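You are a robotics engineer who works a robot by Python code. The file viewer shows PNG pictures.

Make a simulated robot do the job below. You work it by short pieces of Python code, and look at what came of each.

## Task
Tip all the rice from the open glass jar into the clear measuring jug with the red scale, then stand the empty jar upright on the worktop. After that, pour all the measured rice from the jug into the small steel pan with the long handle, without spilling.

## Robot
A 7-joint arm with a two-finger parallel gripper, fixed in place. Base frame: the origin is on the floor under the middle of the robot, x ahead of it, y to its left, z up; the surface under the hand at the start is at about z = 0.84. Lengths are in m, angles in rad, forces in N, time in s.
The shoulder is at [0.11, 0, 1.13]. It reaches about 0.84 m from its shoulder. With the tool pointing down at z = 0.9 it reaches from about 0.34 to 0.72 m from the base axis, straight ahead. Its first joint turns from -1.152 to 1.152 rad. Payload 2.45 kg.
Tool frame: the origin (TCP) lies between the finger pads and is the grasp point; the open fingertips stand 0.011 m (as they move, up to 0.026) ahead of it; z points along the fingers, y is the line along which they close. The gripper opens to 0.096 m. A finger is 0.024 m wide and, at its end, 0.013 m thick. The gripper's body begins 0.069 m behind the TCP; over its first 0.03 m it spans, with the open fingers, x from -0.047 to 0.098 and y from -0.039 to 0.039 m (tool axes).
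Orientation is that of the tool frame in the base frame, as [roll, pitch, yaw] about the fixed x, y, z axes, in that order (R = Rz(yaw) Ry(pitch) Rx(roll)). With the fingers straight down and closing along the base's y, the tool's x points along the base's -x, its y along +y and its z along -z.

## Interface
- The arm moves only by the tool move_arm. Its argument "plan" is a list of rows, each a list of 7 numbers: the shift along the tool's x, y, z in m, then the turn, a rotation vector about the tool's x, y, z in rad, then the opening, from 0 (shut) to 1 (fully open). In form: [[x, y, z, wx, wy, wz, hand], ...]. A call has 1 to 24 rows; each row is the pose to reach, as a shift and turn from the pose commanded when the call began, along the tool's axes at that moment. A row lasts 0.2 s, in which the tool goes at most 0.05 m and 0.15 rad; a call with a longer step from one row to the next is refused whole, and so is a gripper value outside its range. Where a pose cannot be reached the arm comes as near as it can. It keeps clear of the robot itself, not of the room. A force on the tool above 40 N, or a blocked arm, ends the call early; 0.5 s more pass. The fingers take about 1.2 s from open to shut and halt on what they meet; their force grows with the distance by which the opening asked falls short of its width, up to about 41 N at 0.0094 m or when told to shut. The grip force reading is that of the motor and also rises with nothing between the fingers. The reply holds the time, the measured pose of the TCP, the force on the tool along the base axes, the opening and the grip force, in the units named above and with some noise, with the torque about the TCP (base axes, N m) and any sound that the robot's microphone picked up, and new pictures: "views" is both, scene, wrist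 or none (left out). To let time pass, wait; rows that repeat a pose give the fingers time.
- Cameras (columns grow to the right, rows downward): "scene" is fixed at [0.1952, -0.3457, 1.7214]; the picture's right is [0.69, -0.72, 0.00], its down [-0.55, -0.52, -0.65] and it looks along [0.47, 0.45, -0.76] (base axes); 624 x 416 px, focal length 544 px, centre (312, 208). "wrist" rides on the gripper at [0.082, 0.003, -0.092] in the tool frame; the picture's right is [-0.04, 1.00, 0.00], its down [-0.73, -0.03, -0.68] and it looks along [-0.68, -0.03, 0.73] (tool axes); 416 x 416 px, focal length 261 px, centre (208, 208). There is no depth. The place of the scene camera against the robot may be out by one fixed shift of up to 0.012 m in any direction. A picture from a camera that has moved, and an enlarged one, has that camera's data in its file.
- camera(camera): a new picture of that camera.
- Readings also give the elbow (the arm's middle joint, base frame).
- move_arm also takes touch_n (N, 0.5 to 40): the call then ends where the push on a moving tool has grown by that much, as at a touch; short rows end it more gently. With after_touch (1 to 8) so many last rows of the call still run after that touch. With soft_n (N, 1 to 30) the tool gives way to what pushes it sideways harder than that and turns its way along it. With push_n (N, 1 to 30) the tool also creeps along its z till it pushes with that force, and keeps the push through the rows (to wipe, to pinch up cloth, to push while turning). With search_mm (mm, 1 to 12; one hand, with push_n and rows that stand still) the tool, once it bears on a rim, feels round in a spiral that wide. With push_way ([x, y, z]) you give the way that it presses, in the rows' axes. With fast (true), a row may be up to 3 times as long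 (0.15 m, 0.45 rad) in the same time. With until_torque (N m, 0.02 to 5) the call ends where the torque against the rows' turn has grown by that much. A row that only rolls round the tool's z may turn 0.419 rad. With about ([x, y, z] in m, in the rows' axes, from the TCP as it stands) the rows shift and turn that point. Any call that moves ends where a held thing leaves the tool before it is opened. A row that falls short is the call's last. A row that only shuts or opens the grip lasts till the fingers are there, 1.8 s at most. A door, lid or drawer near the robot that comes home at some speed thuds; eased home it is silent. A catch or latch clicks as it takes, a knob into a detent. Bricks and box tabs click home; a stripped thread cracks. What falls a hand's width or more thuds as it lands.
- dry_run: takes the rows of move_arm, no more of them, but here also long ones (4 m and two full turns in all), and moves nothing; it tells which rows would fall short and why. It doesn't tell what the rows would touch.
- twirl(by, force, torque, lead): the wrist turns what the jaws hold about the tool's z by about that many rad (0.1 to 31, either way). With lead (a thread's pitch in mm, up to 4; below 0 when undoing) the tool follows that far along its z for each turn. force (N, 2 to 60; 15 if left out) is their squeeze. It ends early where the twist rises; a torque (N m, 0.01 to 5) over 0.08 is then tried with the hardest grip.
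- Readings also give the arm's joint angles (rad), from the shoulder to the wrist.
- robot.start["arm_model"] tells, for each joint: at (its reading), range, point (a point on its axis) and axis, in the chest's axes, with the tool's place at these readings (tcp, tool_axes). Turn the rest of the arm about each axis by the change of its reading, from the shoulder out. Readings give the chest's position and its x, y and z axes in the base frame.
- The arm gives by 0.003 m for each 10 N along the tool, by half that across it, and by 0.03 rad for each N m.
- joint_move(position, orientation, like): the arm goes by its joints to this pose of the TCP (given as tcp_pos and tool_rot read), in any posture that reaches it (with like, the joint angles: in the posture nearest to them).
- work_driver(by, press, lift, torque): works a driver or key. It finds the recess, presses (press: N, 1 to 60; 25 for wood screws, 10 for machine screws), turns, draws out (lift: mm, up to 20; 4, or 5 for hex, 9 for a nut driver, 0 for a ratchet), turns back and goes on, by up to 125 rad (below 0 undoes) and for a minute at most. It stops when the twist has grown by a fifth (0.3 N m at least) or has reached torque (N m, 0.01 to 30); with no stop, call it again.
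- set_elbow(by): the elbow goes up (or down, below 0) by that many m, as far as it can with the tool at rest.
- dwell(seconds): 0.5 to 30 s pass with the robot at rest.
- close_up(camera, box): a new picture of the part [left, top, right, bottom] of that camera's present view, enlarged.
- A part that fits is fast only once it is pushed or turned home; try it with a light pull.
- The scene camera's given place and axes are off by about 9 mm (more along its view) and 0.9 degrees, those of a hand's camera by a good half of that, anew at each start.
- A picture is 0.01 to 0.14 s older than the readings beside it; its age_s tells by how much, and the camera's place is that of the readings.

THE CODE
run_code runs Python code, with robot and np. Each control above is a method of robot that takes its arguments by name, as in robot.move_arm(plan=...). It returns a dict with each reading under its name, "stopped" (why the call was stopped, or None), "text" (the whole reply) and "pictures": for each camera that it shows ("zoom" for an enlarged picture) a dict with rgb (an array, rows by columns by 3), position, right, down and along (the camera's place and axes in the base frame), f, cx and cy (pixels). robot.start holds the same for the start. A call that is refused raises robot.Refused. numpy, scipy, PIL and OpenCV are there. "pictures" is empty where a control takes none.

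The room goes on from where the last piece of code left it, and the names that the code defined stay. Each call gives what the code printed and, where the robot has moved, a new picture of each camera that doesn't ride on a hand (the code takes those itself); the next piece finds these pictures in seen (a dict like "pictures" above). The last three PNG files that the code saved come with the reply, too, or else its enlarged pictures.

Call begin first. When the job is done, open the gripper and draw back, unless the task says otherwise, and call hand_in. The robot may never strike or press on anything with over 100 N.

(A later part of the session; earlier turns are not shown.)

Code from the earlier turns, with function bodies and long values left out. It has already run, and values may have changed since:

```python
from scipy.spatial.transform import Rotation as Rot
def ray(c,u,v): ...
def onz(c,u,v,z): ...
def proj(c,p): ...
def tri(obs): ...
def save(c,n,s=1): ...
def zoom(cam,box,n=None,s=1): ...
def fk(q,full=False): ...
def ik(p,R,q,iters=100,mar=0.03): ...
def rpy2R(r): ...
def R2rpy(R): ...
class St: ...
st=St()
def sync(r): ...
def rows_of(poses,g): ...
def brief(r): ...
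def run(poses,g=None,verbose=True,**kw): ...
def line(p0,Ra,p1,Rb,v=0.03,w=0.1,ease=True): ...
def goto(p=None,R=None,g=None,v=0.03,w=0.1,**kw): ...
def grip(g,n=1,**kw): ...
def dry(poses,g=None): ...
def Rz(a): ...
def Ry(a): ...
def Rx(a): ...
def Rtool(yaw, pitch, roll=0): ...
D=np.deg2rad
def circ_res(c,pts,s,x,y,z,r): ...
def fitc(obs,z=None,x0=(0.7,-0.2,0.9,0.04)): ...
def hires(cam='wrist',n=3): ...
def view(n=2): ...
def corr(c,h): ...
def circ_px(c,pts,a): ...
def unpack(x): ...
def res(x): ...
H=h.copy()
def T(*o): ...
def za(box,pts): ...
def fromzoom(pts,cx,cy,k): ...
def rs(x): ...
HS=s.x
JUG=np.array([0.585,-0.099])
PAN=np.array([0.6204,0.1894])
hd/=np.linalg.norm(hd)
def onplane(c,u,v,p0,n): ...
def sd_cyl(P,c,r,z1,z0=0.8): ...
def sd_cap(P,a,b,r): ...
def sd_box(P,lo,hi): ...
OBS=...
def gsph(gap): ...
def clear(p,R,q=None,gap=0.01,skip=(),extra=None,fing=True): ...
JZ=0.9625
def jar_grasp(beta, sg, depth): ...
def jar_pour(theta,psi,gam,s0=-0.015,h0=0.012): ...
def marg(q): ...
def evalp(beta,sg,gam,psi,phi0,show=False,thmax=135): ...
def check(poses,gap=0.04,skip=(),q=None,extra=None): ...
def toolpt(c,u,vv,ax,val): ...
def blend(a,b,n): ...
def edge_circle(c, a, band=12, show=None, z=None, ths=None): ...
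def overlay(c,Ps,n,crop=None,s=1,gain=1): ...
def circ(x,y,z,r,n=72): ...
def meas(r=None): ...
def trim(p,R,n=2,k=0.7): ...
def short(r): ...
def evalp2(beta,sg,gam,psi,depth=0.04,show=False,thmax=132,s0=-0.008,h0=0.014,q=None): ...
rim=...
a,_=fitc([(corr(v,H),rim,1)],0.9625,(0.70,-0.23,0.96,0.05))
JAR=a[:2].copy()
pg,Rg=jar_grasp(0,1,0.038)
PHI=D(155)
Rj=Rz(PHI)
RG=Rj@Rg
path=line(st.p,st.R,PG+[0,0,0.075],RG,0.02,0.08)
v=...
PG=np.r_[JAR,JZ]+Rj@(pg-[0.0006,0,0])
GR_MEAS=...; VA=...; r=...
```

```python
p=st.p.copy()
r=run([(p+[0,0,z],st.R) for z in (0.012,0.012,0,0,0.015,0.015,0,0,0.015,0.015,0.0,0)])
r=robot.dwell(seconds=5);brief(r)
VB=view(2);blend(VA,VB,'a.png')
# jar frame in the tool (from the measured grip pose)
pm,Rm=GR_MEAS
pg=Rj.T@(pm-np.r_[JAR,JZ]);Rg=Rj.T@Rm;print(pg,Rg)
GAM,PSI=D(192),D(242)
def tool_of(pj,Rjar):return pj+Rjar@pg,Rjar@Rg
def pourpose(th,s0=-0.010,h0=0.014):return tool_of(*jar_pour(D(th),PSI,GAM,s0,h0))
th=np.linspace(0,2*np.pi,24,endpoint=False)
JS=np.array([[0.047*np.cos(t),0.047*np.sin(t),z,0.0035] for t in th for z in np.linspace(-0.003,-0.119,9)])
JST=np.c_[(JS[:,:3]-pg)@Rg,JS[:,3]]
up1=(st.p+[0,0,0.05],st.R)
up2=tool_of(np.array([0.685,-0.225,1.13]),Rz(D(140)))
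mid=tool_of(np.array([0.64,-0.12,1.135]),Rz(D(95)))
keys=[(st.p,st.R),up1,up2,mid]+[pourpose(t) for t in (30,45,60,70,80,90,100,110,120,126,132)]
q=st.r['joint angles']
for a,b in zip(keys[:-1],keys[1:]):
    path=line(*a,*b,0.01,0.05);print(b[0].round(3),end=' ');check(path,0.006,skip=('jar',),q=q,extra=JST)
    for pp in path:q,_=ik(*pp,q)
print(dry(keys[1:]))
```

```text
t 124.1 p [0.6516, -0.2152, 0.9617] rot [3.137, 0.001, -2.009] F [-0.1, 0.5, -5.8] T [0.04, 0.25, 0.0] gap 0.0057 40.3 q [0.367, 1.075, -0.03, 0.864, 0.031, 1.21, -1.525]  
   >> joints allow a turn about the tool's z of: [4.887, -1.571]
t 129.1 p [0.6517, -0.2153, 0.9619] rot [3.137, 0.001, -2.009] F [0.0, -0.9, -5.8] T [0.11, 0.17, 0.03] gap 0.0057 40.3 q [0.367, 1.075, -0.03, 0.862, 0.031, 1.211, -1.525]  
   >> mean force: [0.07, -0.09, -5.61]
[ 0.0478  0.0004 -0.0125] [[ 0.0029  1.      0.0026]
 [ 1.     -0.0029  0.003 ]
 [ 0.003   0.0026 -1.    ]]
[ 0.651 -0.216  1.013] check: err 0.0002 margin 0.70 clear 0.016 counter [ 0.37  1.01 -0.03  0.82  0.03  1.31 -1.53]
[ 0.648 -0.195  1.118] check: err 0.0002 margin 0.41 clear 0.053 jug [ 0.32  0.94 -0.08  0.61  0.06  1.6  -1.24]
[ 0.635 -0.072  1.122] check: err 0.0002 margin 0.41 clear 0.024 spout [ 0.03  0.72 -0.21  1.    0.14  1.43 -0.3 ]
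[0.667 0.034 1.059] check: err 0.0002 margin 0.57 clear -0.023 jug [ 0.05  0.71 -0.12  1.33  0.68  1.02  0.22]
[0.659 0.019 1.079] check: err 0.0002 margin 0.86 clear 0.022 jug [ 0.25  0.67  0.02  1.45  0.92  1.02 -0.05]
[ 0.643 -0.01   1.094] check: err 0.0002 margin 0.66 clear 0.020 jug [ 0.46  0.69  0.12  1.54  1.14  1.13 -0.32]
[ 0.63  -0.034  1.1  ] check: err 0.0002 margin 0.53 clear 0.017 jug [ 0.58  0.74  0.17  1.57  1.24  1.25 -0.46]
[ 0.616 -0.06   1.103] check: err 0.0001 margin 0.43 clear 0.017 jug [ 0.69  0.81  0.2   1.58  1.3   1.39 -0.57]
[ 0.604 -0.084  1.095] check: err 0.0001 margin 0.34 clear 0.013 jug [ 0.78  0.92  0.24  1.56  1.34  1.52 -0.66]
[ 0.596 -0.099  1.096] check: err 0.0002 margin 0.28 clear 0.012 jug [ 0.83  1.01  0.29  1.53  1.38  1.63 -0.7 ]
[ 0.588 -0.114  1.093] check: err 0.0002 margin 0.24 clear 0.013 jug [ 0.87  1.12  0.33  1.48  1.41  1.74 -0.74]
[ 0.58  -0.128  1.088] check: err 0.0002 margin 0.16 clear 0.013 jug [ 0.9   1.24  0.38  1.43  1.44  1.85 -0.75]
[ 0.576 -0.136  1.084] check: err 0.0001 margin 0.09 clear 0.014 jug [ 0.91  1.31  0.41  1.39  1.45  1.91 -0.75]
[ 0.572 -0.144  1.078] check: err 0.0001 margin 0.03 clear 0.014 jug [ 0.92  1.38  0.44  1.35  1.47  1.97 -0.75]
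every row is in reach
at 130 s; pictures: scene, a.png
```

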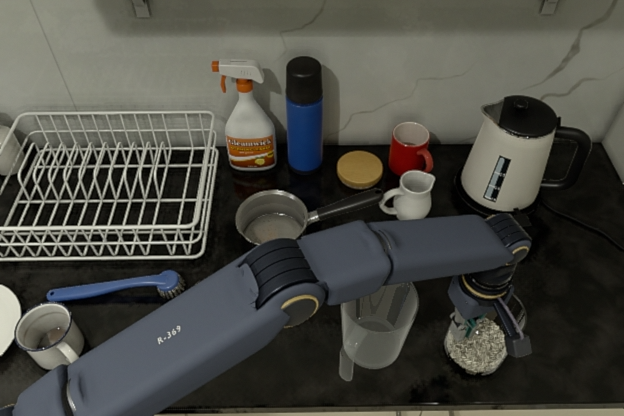

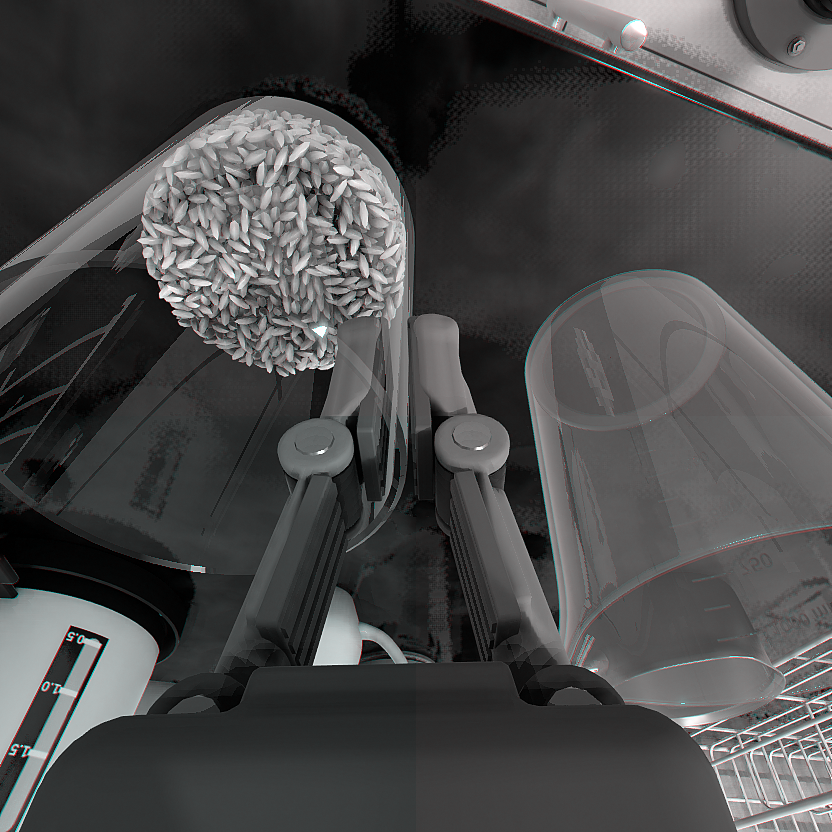

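```python
def up(pp,dz):return (pp[0]+[0,0,dz],pp[1])
def spline(keys,v=0.012,w=0.04):
    # constant-rate path through key poses, eased at both ends
    L=[max(np.linalg.norm(b[0]-a[0])/v,np.linalg.norm(Rot.from_matrix(a[1].T@b[1]).as_rotvec())/w,1e-6) for a,b in zip(keys[:-1],keys[1:])]
    S=np.r_[0,np.cumsum(L)];out=[]
    n=int(np.ceil(S[-1]));nc=int(np.ceil(n/22));m=int(np.ceil(n/nc))
    chunks=[]
    for c in range(nc):
        wts=np.r_[0.35,0.7,np.ones(max(m-2,0)),0.7,0.35];ss=(c+np.cumsum(wts)/wts.sum())/nc*S[-1];ch=[]
        for s in ss:
            i=min(np.searchsorted(S,s,side='right')-1,len(L)-1);f=(s-S[i])/L[i];a,b=keys[i],keys[i+1]
            ch.append((a[0]+(b[0]-a[0])*f,a[1]@Rot.from_rotvec(Rot.from_matrix(a[1].T@b[1]).as_rotvec()*f).as_matrix()))
        chunks.append(ch)
    return chunks
def runc(chunks,W=None):
    for ch in chunks:
        r=run(ch,verbose=False);short(r)
        if r['bad'] or r['finger_force']<30:print('halt');return r
    return r
CARRY=[up2,mid,up(pourpose(25),0.085),up(pourpose(45),0.04),up(pourpose(60),0.008)]
chs=spline([(st.p,st.R),up1]+CARRY,0.012,0.05)
if check(sum(chs,[]),0.006,skip=('jar',),extra=JST):
    r=runc(chs[:1])
    VB=view(2);blend(VA,VB,'a.png')
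print(len(chs))
```

```text
check: err 0.0002 margin 0.42 clear 0.014 jug [ 0.43  0.67  0.08  1.53  1.15  1.16 -0.31]
134.4 [0.6446, -0.1444, 1.1189] [3.134, -0.002, -2.598] F [0.7, -0.5, -5.3] T [0.22, 0.13, 0.0] 0.0057 40.6 
3
at 135 s; pictures: scene, a.png
```

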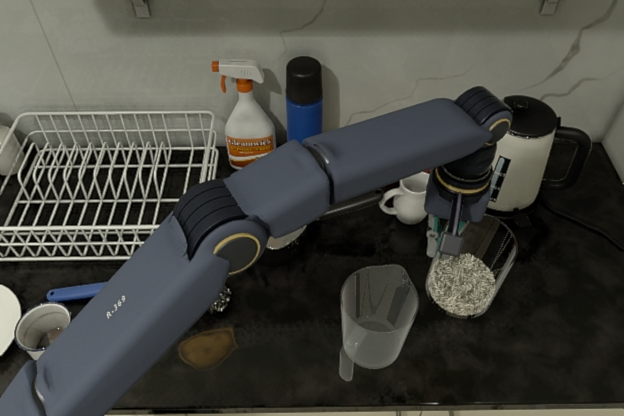

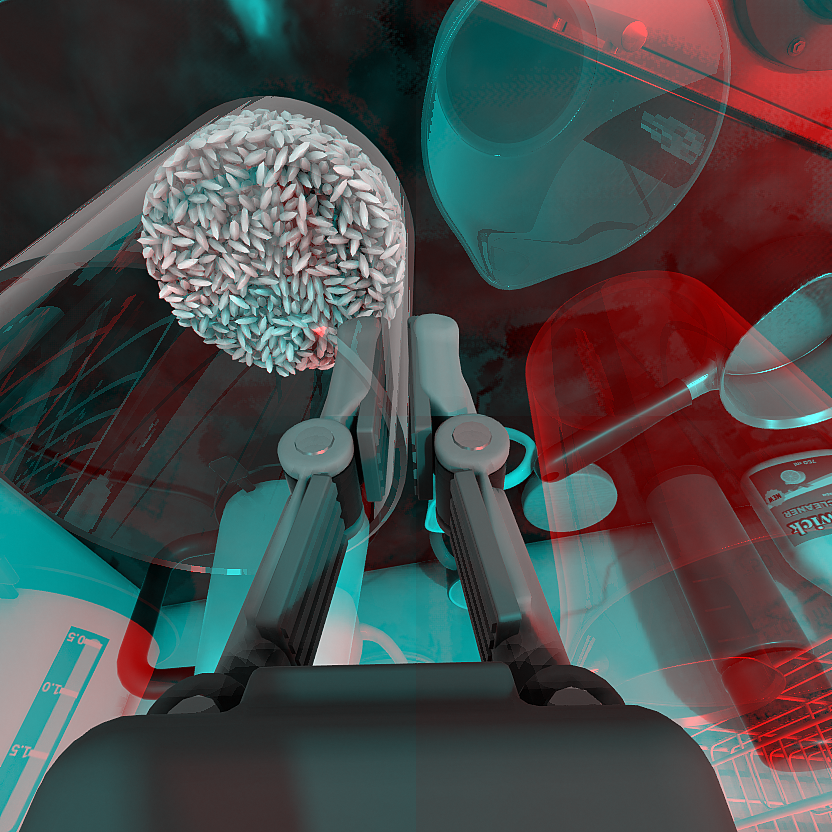

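```python
r=runc(chs[1:]);brief(r)
def jarnow():
    p,R=meas();Rjar=R@Rg.T;pj=p-Rjar@pg;return pj,Rjar
def scz(box,n,Ps=(),gain=1.3,s=1.5):
    z=corr(zoom('scene',box),HS);overlay(z,Ps,n,None,s,gain);return z
def jarrim():
    pj,Rjar=jarnow();return circ(0,0,0,0.0503)@Rjar.T+pj
def lip():
    P=jarrim();L=P[P[:,2].argmin()];pj,Rjar=jarnow();print('tilt %.1f'%np.rad2deg(np.arccos(Rjar[2,2])),'lip rel jug',(L-np.r_[JUG,0.984]).round(4))
lip()
scz([290,170,470,390],'b.png',[(jarrim(),(255,0,0)),(circ(*JUG,0.983,0.0595),(0,255,0))])
VB=view(2);save(VB,'a.png')
```

```text
139.6 [0.6569, -0.0073, 1.1289] [2.879, -0.016, 2.771] F [0.7, 0.5, -5.9] T [0.12, -0.07, -0.01] 0.0057 40.1 
144.7 [0.6441, -0.0093, 1.1007] [2.1, -0.185, 2.546] F [0.2, -0.4, -5.7] T [-0.21, 0.01, -0.03] 0.0057 40.0 
t 144.7 p [0.6441, -0.0093, 1.1007] rot [2.1, -0.185, 2.546] F [0.2, -0.4, -5.7] T [-0.21, 0.01, -0.03] gap 0.0057 40.0 q [0.424, 0.681, 0.073, 1.531, 1.155, 1.154, -0.305]  
   >> joints allow a turn about the tool's z of: [3.316, -2.793]
tilt 60.1 lip rel jug [0.0212 0.0428 0.0388]
at 146 s; pictures: scene, b.png, a.png
```

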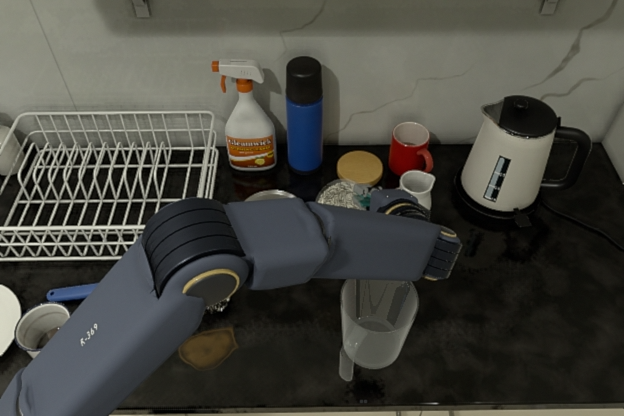

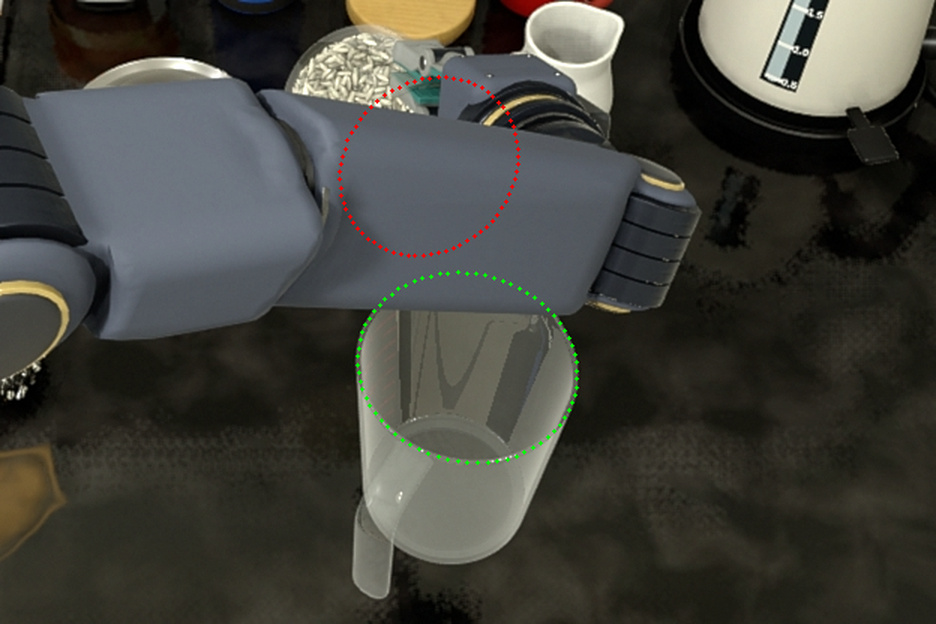

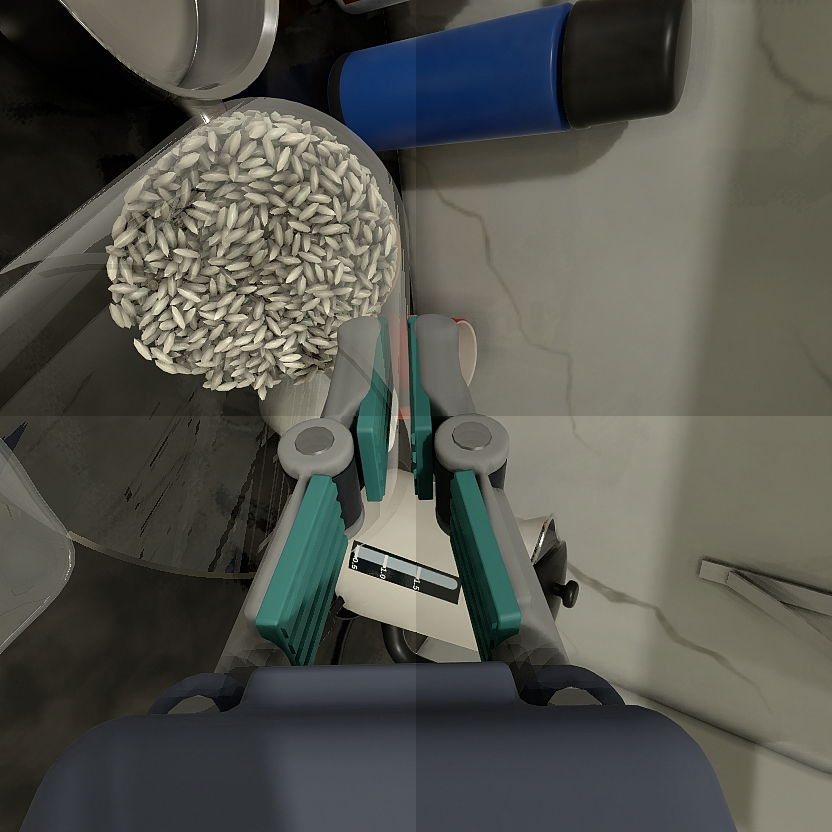

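```python
TH=60
def tilt_to(t,w=0.025,**k):
    global TH
    ts=np.linspace(TH,t,max(2,int(abs(t-TH)/3)+1))[1:]
    chs=spline([(st.p,st.R)]+[pourpose(x,**k) for x in ts],0.008,w)
    r=runc(chs);TH=t;return r
r=tilt_to(85,0.03);brief(r);lip()
scz([290,170,470,390],'b.png',[(jarrim(),(255,0,0)),(circ(*JUG,0.983,0.0595),(0,255,0))])
VB=view(2);overlay(corr(VB,H),[(jarrim(),(255,0,0)),(circ(*JUG,0.983,0.0595),(0,255,0))],'a.png')
```

```text
149.4 [0.6112, -0.0723, 1.1003] [1.656, -0.216, 2.634] F [0.2, -0.3, -5.1] T [-0.3, 0.12, 0.0] 0.0057 40.1 
t 149.4 p [0.6112, -0.0723, 1.1003] rot [1.656, -0.216, 2.634] F [0.2, -0.3, -5.1] T [-0.3, 0.12, 0.0] gap 0.0057 40.1 q [0.684, 0.857, 0.152, 1.567, 1.368, 1.485, -0.62]  
   >> joints allow a turn about the tool's z of: [3.491, -2.443]
tilt 85.0 lip rel jug [0.006  0.0139 0.0207]
at 151 s; pictures: scene, b.png, a.png
```

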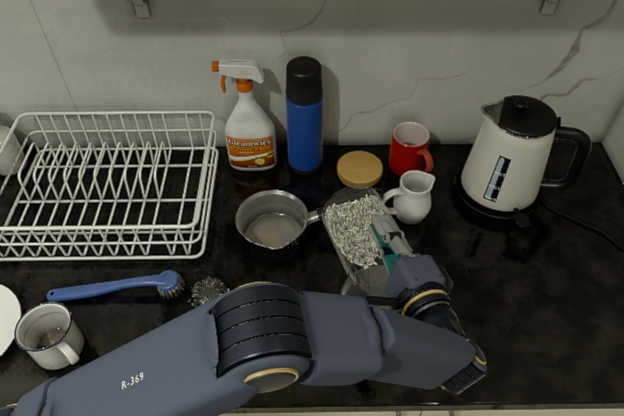

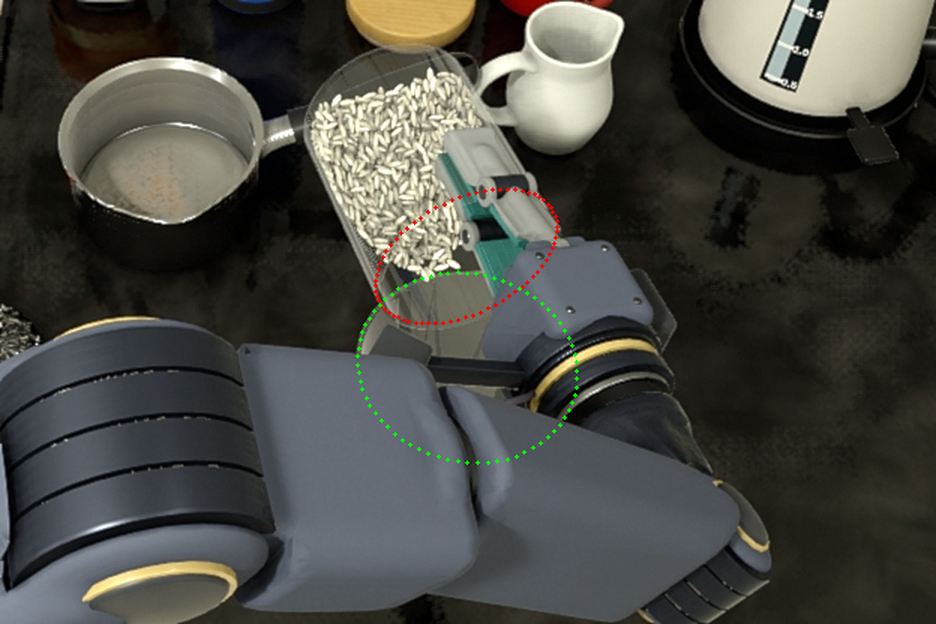

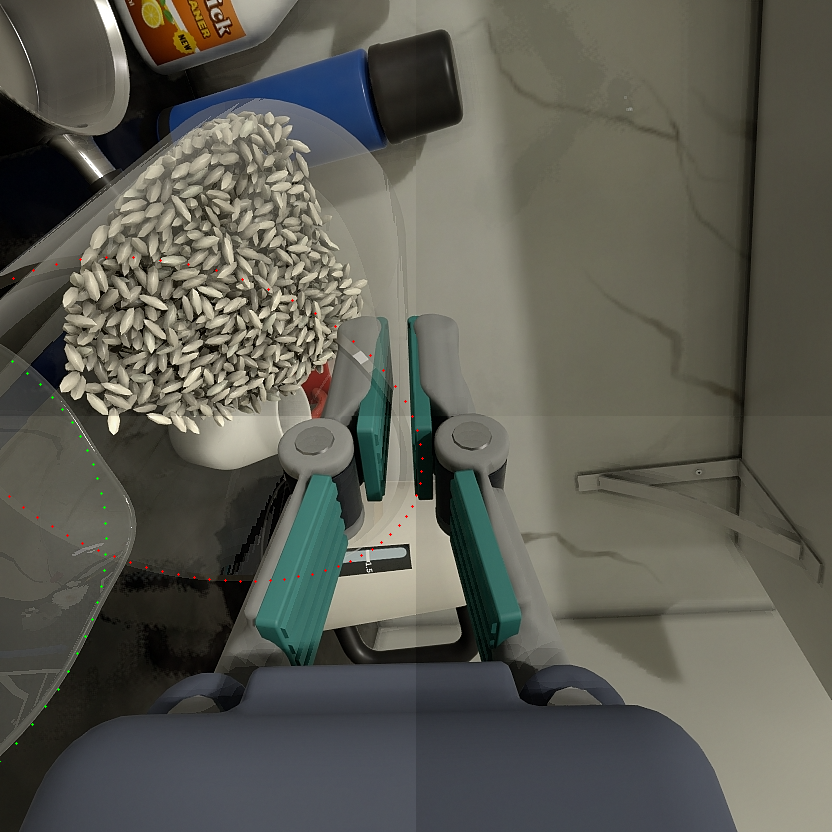

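```python
def look():
    brief(st.r);lip()
    scz([290,170,470,390],'b.png',[],1.3)
    VB=view(2);save(VB,'a.png')
r=tilt_to(100,0.015);look()
```

```text
155.0 [0.5972, -0.0992, 1.0963] [1.391, -0.214, 2.687] F [0.8, -0.4, -6.3] T [-0.36, 0.13, -0.02] 0.0057 40.2 
t 155.0 p [0.5972, -0.0992, 1.0963] rot [1.391, -0.214, 2.687] F [0.8, -0.4, -6.3] T [-0.36, 0.13, -0.02] gap 0.0057 40.2 q [0.787, 1.009, 0.222, 1.525, 1.426, 1.665, -0.712]  
   >> joints allow a turn about the tool's z of: [3.665, -2.269]
tilt 99.9 lip rel jug [0.0039 0.0092 0.0146]
at 156 s; pictures: scene, b.png, a.png
```

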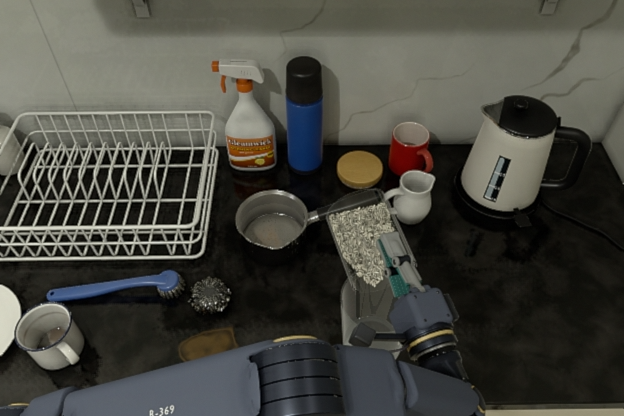

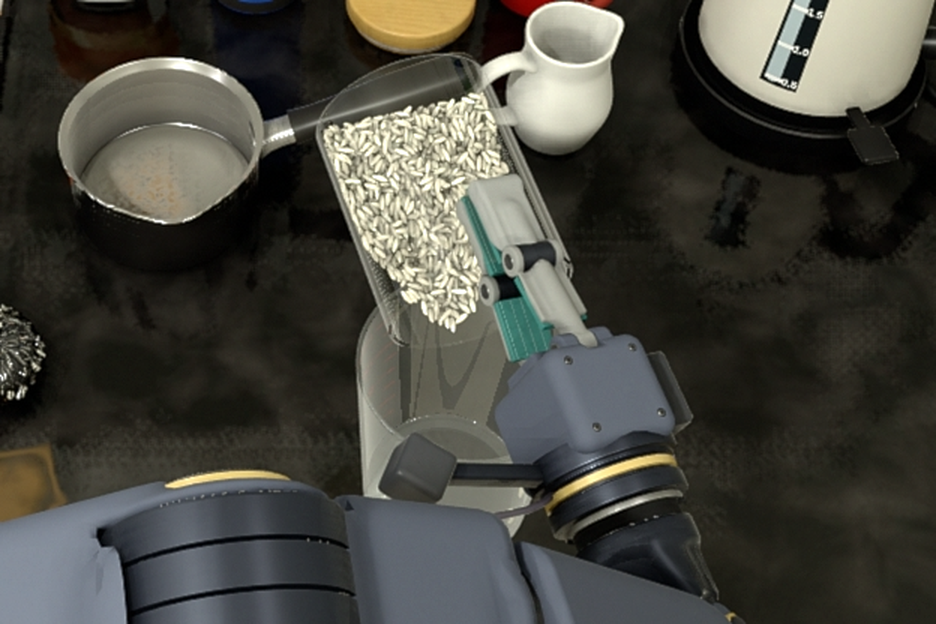

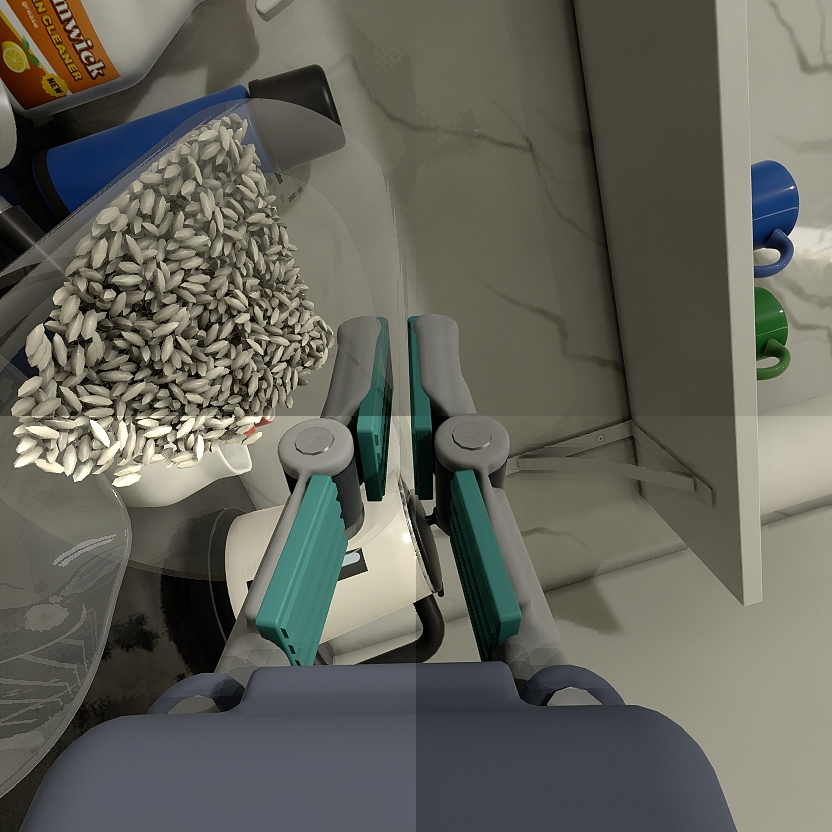

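```python
r=tilt_to(110,0.008,s0=-0.012,h0=0.012);r=robot.dwell(seconds=1);st.r=r;look()
```

```text
160.7 [0.5903, -0.111, 1.0891] [1.211, -0.202, 2.726] F [0.1, -0.3, -5.4] T [-0.33, 0.08, 0.03] 0.0057 39.8 
t 162.1 p [0.5904, -0.1111, 1.0891] rot [1.211, -0.202, 2.726] F [-0.5, 0.1, -4.3] T [-0.34, 0.12, 0.01] gap 0.0057 40.8 q [0.862, 1.129, 0.325, 1.48, 1.422, 1.74, -0.742]  
   >> mean force: [-0.16, 0.11, -5.35]
tilt 110.0 lip rel jug [0.0053 0.0123 0.0096]
at 164 s; pictures: scene, b.png, a.png
```

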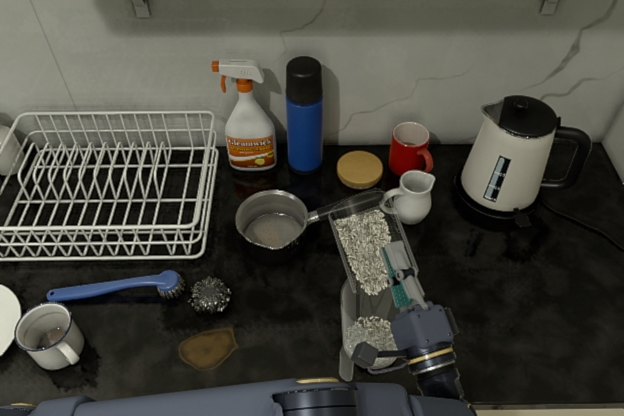

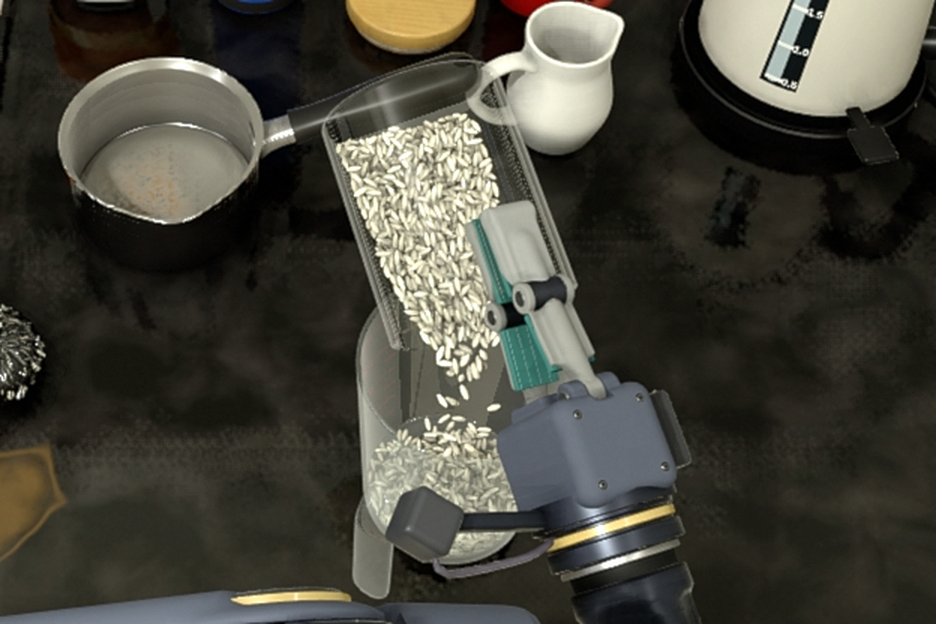

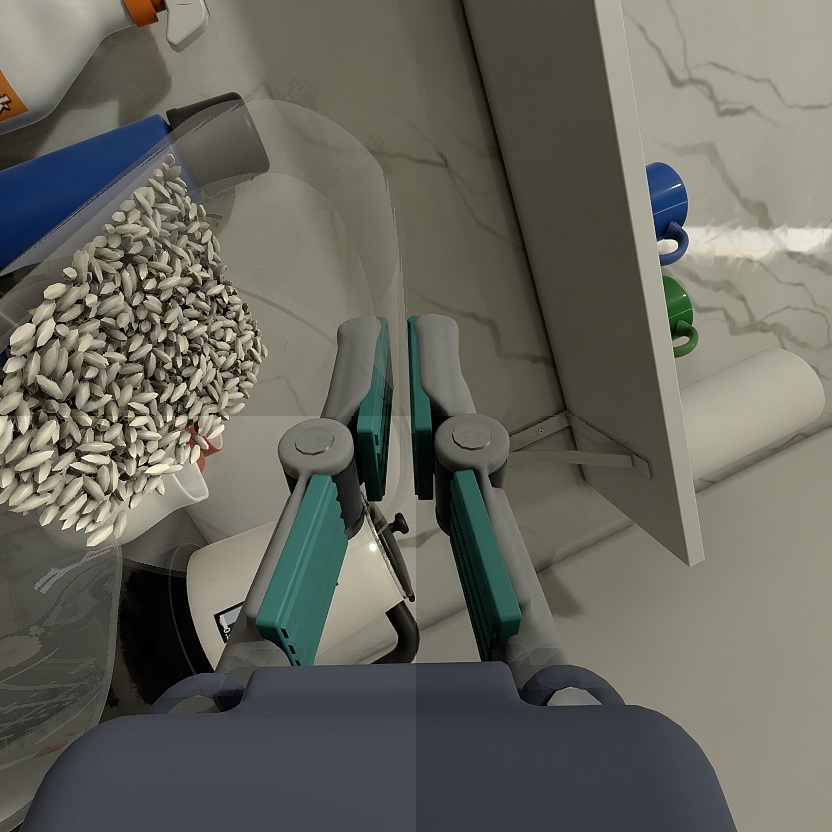

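```python
r=tilt_to(120,0.008,s0=-0.012,h0=0.013);r=robot.dwell(seconds=2);st.r=r;look()
```

```text
169.1 [0.5828, -0.1252, 1.0875] [1.036, -0.188, 2.76] F [0.6, 0.3, -4.7] T [-0.31, 0.09, 0.01] 0.0057 39.8 
t 171.6 p [0.5828, -0.1251, 1.0876] rot [1.035, -0.189, 2.76] F [0.6, 1.1, -3.0] T [-0.23, 0.13, 0.0] gap 0.0057 39.8 q [0.894, 1.239, 0.377, 1.422, 1.447, 1.845, -0.749]  
   >> mean force: [0.13, 0.11, -3.68]
tilt 119.9 lip rel jug [0.005  0.0127 0.0133]
at 172 s; pictures: scene, b.png, a.png
```

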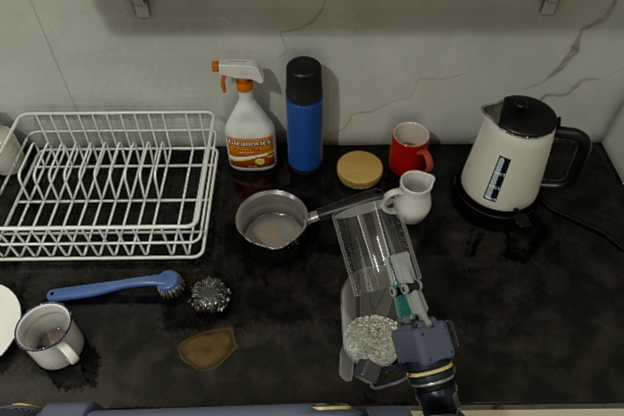

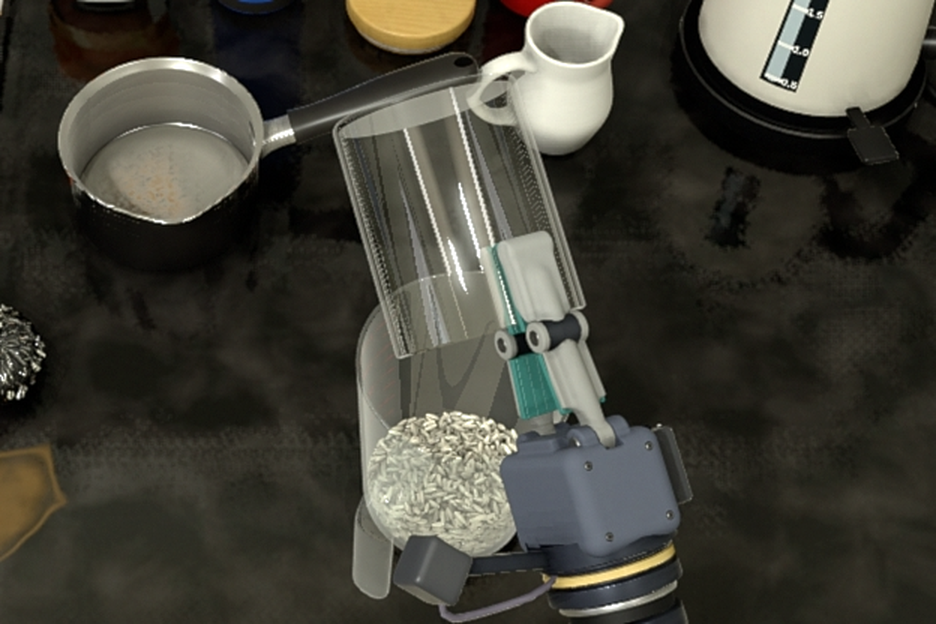

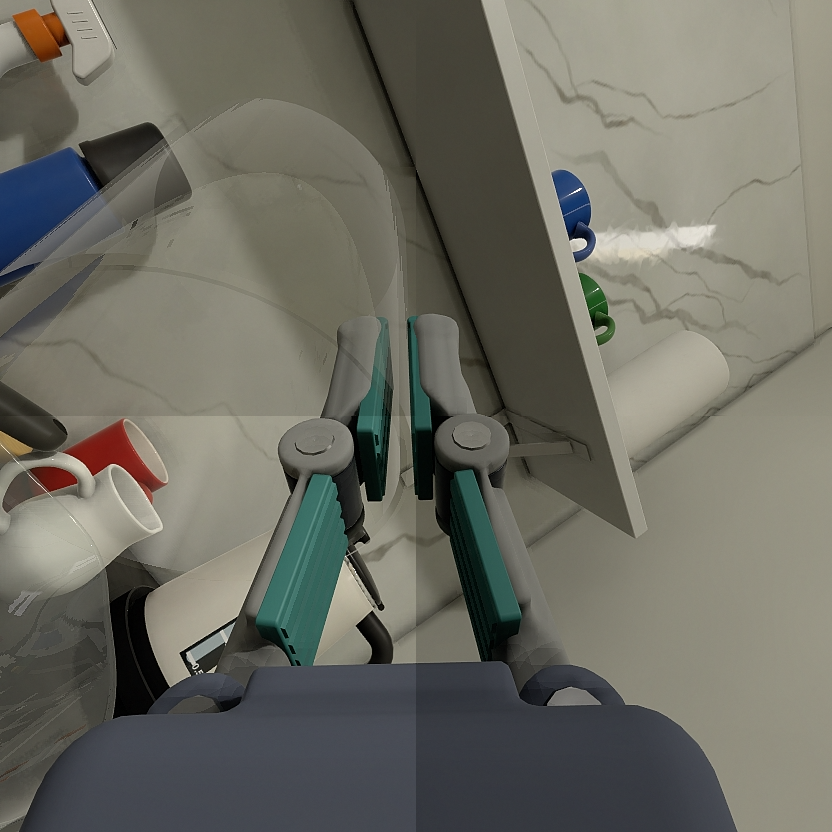

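```python
JEND=np.array([0.722,-0.228]);PHE=D(158)
e_hi=tool_of(np.r_[0.70,-0.228,JZ+0.10],Rz(PHE))
e_lo=tool_of(np.r_[JEND,JZ+0.015],Rz(PHE))
keys=[(st.p,st.R)]+[up(pourpose(t),0.004) for t in (110,100,90,80,70)]+CARRY[::-1]+[e_hi,e_lo]
chs=spline(keys,0.014,0.06)
ok=check(sum(chs,[]),0.006,skip=('jar',),extra=JST)
print(dry(keys[1:]+[up(e_lo,-0.015),up(e_lo,0.04)]))
if ok:
    r=runc(chs);brief(r)
    VB=view(2);save(VB,'a.png')
```

```text
check: err 0.0002 margin 0.17 clear 0.013 jug [ 0.36  1.19  0.01  0.62 -0.02  1.34 -1.53]
every row is in reach
176.3 [0.6414, -0.0163, 1.1008] [2.059, -0.194, 2.557] F [-0.8, 0.7, -2.9] T [-0.12, -0.02, 0.01] 0.0057 40.1 
180.5 [0.6578, -0.0071, 1.1308] [2.872, -0.026, 2.76] F [0.4, 0.6, -3.8] T [0.13, -0.05, 0.0] 0.0057 40.0 
184.8 [0.6444, -0.1459, 1.1175] [3.138, -0.003, -2.591] F [0.2, 0.6, -3.7] T [0.16, 0.09, 0.02] 0.0057 39.8 
188.9 [0.6782, -0.2109, 0.964] [3.135, -0.003, -1.96] F [0.2, -0.4, -3.8] T [0.06, 0.18, 0.02] 0.0057 40.6 
t 188.9 p [0.6782, -0.2109, 0.964] rot [3.135, -0.003, -1.96] F [0.2, -0.4, -3.8] T [0.06, 0.18, 0.02] gap 0.0057 40.6 q [0.365, 1.204, 0.037, 0.592, -0.038, 1.351, -1.524]  
   >> joints allow a turn about the tool's z of: [4.712, -1.571]
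at 189 s; pictures: scene, a.png
```

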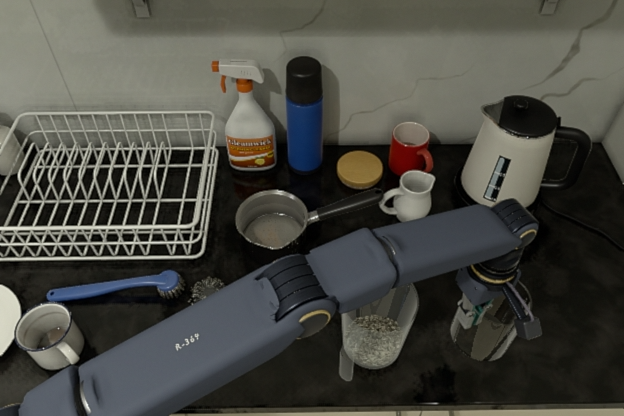

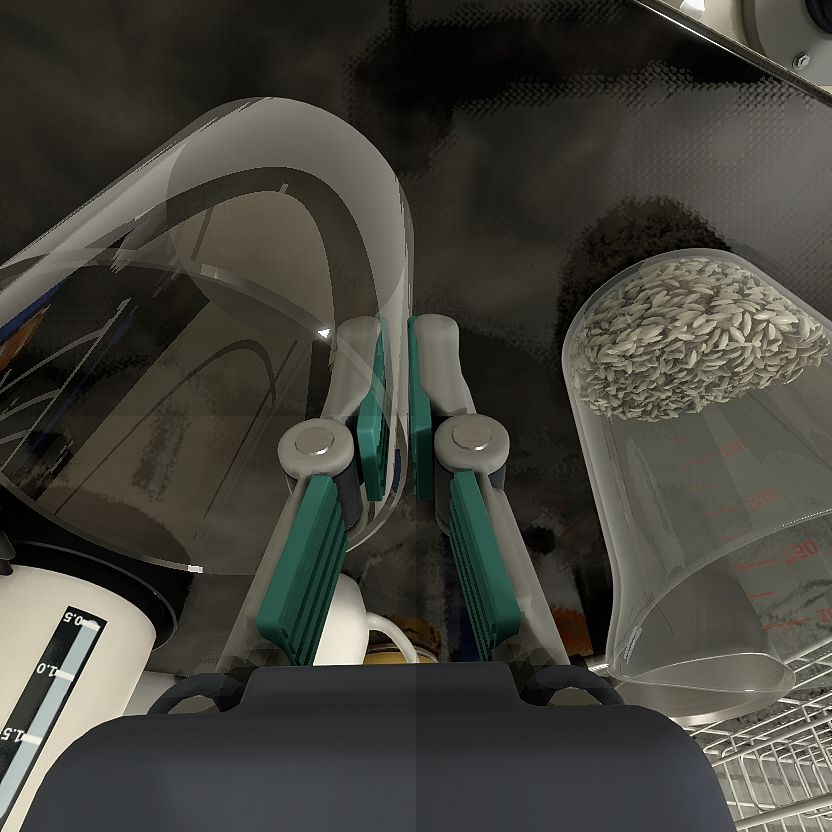

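```python
r=goto(st.p-[0,0,0.011],v=0.003)
for i in range(10):
    r=run([(st.p-[0,0,0.001],st.R)]*3,verbose=False);short(r)
    if r['ft_force'][2]>-0.8:break
r=robot.dwell(seconds=1);brief(r)
if r['ft_force'][2]>-2:
    r=grip(0.12,1);r=grip(0.3,1);sync(r)
    r=goto(st.p+[0,0,0.055],v=0.012)
    r=goto(st.p+[-0.05,0,0.06],v=0.02)
    VB=view(2);save(VB,'a.png')
```

```text
t 191.2 p [0.6782, -0.21, 0.9531] rot [3.135, -0.003, -1.96] F [-0.6, 0.6, -4.3] T [0.1, 0.16, 0.01] gap 0.0057 40.2 q [0.365, 1.216, 0.037, 0.606, -0.04, 1.326, -1.524]  
   >> joints allow a turn about the tool's z of: [4.712, -1.571]
191.9 [0.678, -0.211, 0.9516] [3.136, -0.003, -1.961] F [-0.2, 0.6, -3.6] T [0.01, 0.12, 0.0] 0.0057 39.6 
192.6 [0.6778, -0.2109, 0.9513] [3.138, -0.003, -1.961] F [0.7, 0.4, -2.2] T [0.03, 0.08, -0.02] 0.0057 40.6 
193.3 [0.6793, -0.2101, 0.9516] [-3.141, -0.004, -1.96] F [-0.5, 1.3, 0.7] T [-0.03, -0.02, 0.02] 0.0057 40.4 
t 194.3 p [0.6792, -0.2101, 0.9516] rot [-3.141, -0.004, -1.96] F [-0.7, 1.2, 1.3] T [-0.04, -0.02, 0.01] gap 0.0057 39.8 q [0.365, 1.213, 0.037, 0.616, -0.04, 1.312, -1.524]  
   >> mean force: [-1.1, 0.96, 0.67]
t 195.9 p [0.6792, -0.2103, 0.9521] rot [3.141, -0.004, -1.96] F [-0.6, 0.1, -0.3] T [0.0, 0.0, 0.0] gap 0.0121 0.0 q [0.365, 1.215, 0.037, 0.611, -0.04, 1.318, -1.524]  
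   >> mean force: [0.13, -0.13, -0.69]
   >> joints allow a turn about the tool's z of: [4.712, -1.571]
t 196.8 p [0.6792, -0.2102, 0.9521] rot [3.141, -0.004, -1.96] F [0.0, 0.3, 0.1] T [0.01, -0.01, 0.0] gap 0.0286 0.1 q [0.365, 1.215, 0.037, 0.611, -0.04, 1.318, -1.524]  
   >> mean force: [0.36, -0.34, -0.15]
   >> joints allow a turn about the tool's z of: [4.712, -1.571]
t 198.7 p [0.6794, -0.211, 1.0045] rot [3.132, 0.0, -1.96] F [-0.1, -0.4, 0.3] T [-0.03, 0.03, -0.01] gap 0.0286 0.1 q [0.365, 1.187, 0.042, 0.489, -0.038, 1.475, -1.527]  
   >> joints allow a turn about the tool's z of: [4.712, -1.571]
t 200.5 p [0.629, -0.2116, 1.0663] rot [3.132, 0.0, -1.96] F [-0.1, -0.5, 0.2] T [-0.03, -0.01, 0.01] gap 0.0286 0.1 q [0.407, 0.876, 0.047, 0.899, -0.037, 1.377, -1.552]  
   >> joints allow a turn about the tool's z of: [4.887, -1.571]
at 201 s; pictures: scene, a.png
```

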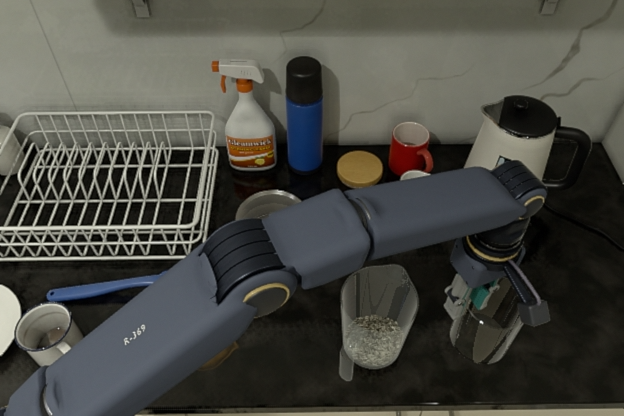

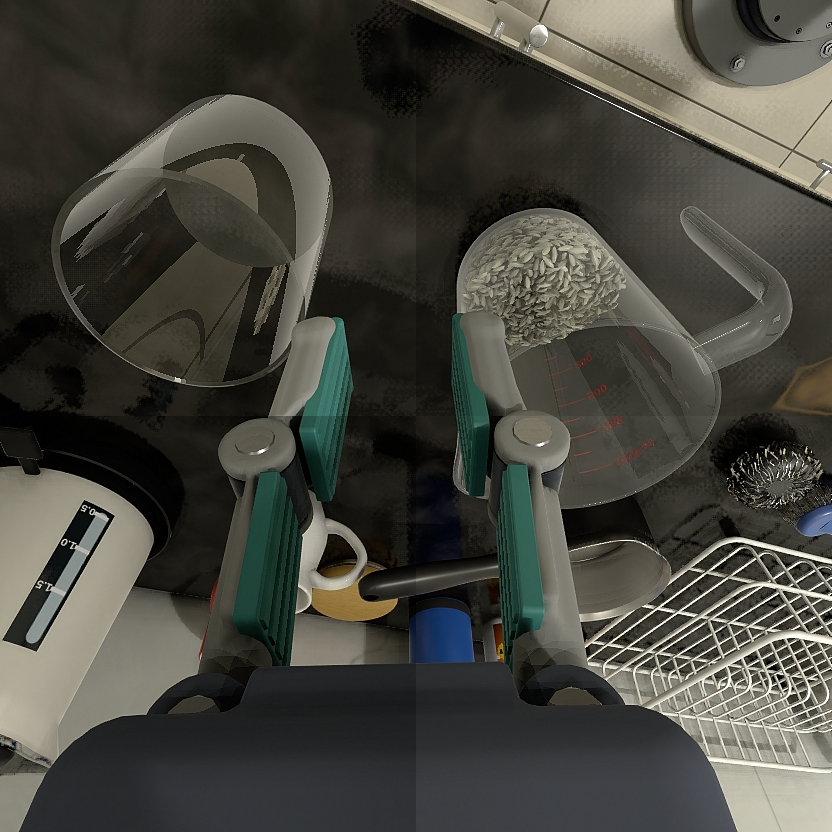

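```python
JAR=JEND.copy()
ZC=0.8395
JAZ=np.arctan2(-hd[1],-hd[0]);print(np.rad2deg(JAZ))
def jug_grasp(alpha,side,cam,hz=0.078,xin=0.004):
    z=np.array([0,-side*np.cos(alpha),-np.sin(alpha)]);x=cam*np.array([0,-side*np.sin(alpha),np.cos(alpha)]);y=np.cross(z,x)
    return np.array([-0.096,0,hz])-z*xin,np.c_[x,y,z]
LIPJ=np.array([0.068,0,0.145])
def jug_pour(theta,psi,s0=-0.015,h0=0.006):
    d=np.array([np.cos(psi),np.sin(psi),0]);R=Rz(psi)@Ry(theta);td=np.rad2deg(theta)
    s=np.interp(td,[0,40,60,80,90,140],[-0.09,-0.07,-0.05,s0-0.008,s0,s0]);hh=np.interp(td,[0,40,60,80,90,105,140],[0.12,0.07,0.045,h0+0.014,h0+0.004,h0,h0])
    return np.r_[PAN,0.905]+d*s+[0,0,hh]-R@LIPJ,R
th=np.linspace(0,2*np.pi,24,endpoint=False)
GS=np.array([[(0.047+0.0105*z/0.143)*np.cos(t),(0.047+0.0105*z/0.143)*np.sin(t),z,0.003] for t in th for z in np.linspace(0.003,0.142,12)]+[[0.067,0,0.143,0.003],[0.062,0,0.13,0.003],[0.064,0.012,0.143,0.003],[0.064,-0.012,0.143,0.003]]+[[-0.096,0,z,0.012] for z in (0.035,0.06,0.12)])
JUGK=('jug','spout','jugh')
qn=np.array(st.r['joint angles'])
for side in (1,-1):
 for cam in (1,-1):
  for al in (20,35,50):
    pg2,Rg2=jug_grasp(D(al),side,cam);Rj=Rz(JAZ);p=np.r_[JUG,ZC]+Rj@pg2;R=Rj@Rg2
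    sols=[]
    for q5,q6,q7 in ((0,1,0),(-1,1,2),(1,1,-2),(1,1,1),(-1,1,-1)):
        q,er=ik(p,R,[0,0.8,0,1.6,q5,q6,q7])
        if er<1e-3:sols.append(q)
    if not sols:print(side,cam,al,'none');continue
    q=max(sols,key=lambda q:marg(q).min())
    print('side',side,'cam',cam,'al',al,q.round(2),clear(p,R,q,0.028,skip=JUGK),clear(p,R,q,0.028,skip=[k for k in OBS if k!='jug'])[0])
    GST=np.c_[(GS[:,:3]-pg2)@Rg2,GS[:,3]]
    for psi in ((30,50,70,90,110) if side==1 else (-100,-80,-60,-40,-20,0)):
        qq=q.copy();em=0;mg=9;cl=(1,'')
        for f in (0.33,0.66):
            Rk=Rz(JAZ+(D(psi)-JAZ)*f);pk=np.r_[JUG,0.9]*(1-f)+f*jug_pour(0,D(psi))[0];qq,_=ik(pk+Rk@pg2,Rk@Rg2,qq)
        for t in (0,30,60,80,95,110,120,130):
            pj,Rk=jug_pour(D(t),D(psi));pp,RR=pj+Rk@pg2,Rk@Rg2;qq,er=ik(pp,RR,qq,60);em=max(em,er);mg=min(mg,marg(qq).min())
            cl=min(cl,clear(pp,RR,qq,0.012,JUGK+('pan',),np.c_[GST[:,:3]@RR.T+pp,GST[:,3]]))
        if em<1e-3:print('    psi',psi,round(mg,2),round(cl[0],3),cl[1],qq.round(2))
```

```text
11.63880992528787
side 1 cam 1 al 20 [-0.53  1.02 -0.32  2.03 -1.32  0.97 -0.18] (np.float64(0.05918325448745483), 'scour') -0.007567184936838292
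    psi 70 0.03 0.008 rack [-1.08  1.14 -0.47  1.44 -1.51  1.37 -2.83]
side 1 cam 1 al 35 [-0.41  0.85 -0.29  2.09 -1.32  0.77 -0.32] (np.float64(0.05767467958199641), 'counter') -0.008832084220577088
    psi 70 0.03 -0.014 rack [-1.06  1.36 -0.57  1.11 -1.32  1.56 -2.97]
    psi 90 0.03 -0.014 rack [-0.58  1.13  0.28  1.56 -2.22  1.94 -2.74]
    psi 110 0.07 -0.0 rack [-0.45  1.04  0.33  1.89 -2.56  1.94 -2.57]
side 1 cam 1 al 50 [-0.23  0.71 -0.21  2.11 -1.21  0.6  -0.58] (np.float64(0.055795009219358156), 'counter') -0.010402731565659601
    psi 90 0.03 -0.041 rack [-1.09  1.36 -0.56  1.24 -1.46  1.61 -2.7 ]
    psi 110 0.03 -0.041 rack [-1.09  1.21 -0.45  1.64 -1.82  1.6  -2.28]
side 1 cam -1 al 20 [-0.63  1.06 -0.44  2.03 -1.25  0.88  2.92] (np.float64(0.003991855681549373), 'counter') -0.007567184936838292
    psi 70 0.06 0.019 rack [-0.67  1.09  0.19  1.44 -1.96  1.77  0.25]
side 1 cam -1 al 35 [-0.79  1.03 -0.75  2.09 -0.88  0.43  2.52] (np.float64(0.03951431558906905), 'counter') -0.008832084220577088
    psi 70 0.04 -0.014 rack [-0.83  1.28 -0.1   1.11 -1.72  1.82  0.18]
side 1 cam -1 al 50 [-0.66  0.87 -0.74  2.11 -0.55  0.31  2.03] (np.float64(0.055795009219358156), 'counter') -0.010402731565659601
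    psi 70 0.09 -0.041 rack [-0.93  1.61 -0.7   0.61 -1.21  1.82 -0.06]
    psi 90 0.03 -0.041 rack [-1.09  1.36 -0.56  1.24 -1.46  1.61  0.44]
    psi 110 0.03 -0.041 rack [-1.09  1.21 -0.45  1.64  1.32 -1.6  -2.28]
side -1 cam 1 al 20 [0.68 1.26 0.06 1.17 0.64 1.76 0.48] (np.float64(0.06039430016256637), 'counter') -0.007567184936838306
side -1 cam 1 al 35 [ 0.59  1.09 -0.04  1.35  0.62  1.53  0.44] (np.float64(0.05767467958199641), 'counter') -0.008832084220577158
side -1 cam 1 al 50 [ 0.44  0.94 -0.18  1.53  0.64  1.31  0.41] (np.float64(0.055795009219358156), 'counter') -0.010402731565659587
    psi -100 0.03 -0.05 rack [-0.04  1.05  0.1   2.02  2.65  1.98  2.01]
    psi -80 0.03 -0.072 rack [0.36 1.17 0.45 1.8  2.01 1.63 2.07]
    psi -40 0.03 -0.083 rack [0.38 1.5  0.74 1.   1.21 1.62 2.94]
side -1 cam -1 al 20 [ 0.64  1.26 -0.02  1.17  0.7   1.79 -2.7 ] (np.float64(0.007391663185357557), 'counter') -0.007567184936838306
    psi -40 0.03 -0.083 rack [ 0.77  1.43  1.11  1.65  1.21  0.77 -0.47]
    psi 0 0.03 -0.02 scour [0.15 1.52 0.52 0.5  1.16 1.8  0.32]
side -1 cam -1 al 35 [ 0.56  1.09 -0.09  1.35  0.66  1.55 -2.73] (np.float64(0.040154496980035335), 'counter') -0.008832084220577158
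    psi -100 0.03 -0.05 rack [-0.15  0.96  0.13  2.15 -0.13 -1.89  2.06]
    psi -20 0.03 -0.049 rack [0.05 1.4  0.   0.82 1.77 1.94 0.03]
side -1 cam -1 al 50 [ 0.46  0.93 -0.15  1.53  0.62  1.3  -2.72] (np.float64(0.055795009219358156), 'counter') -0.010402731565659587
    psi -100 0.03 -0.05 rack [-0.04  1.05  0.1   2.02  2.65  1.98 -1.13]
    psi -80 0.03 -0.072 rack [ 0.36  1.17  0.45  1.8   2.01  1.63 -1.07]
    psi -40 0.03 -0.083 rack [ 0.38  1.5   0.74  1.    1.21  1.62 -0.21]
at 201 s; pictures: none, as the robot has not moved
```

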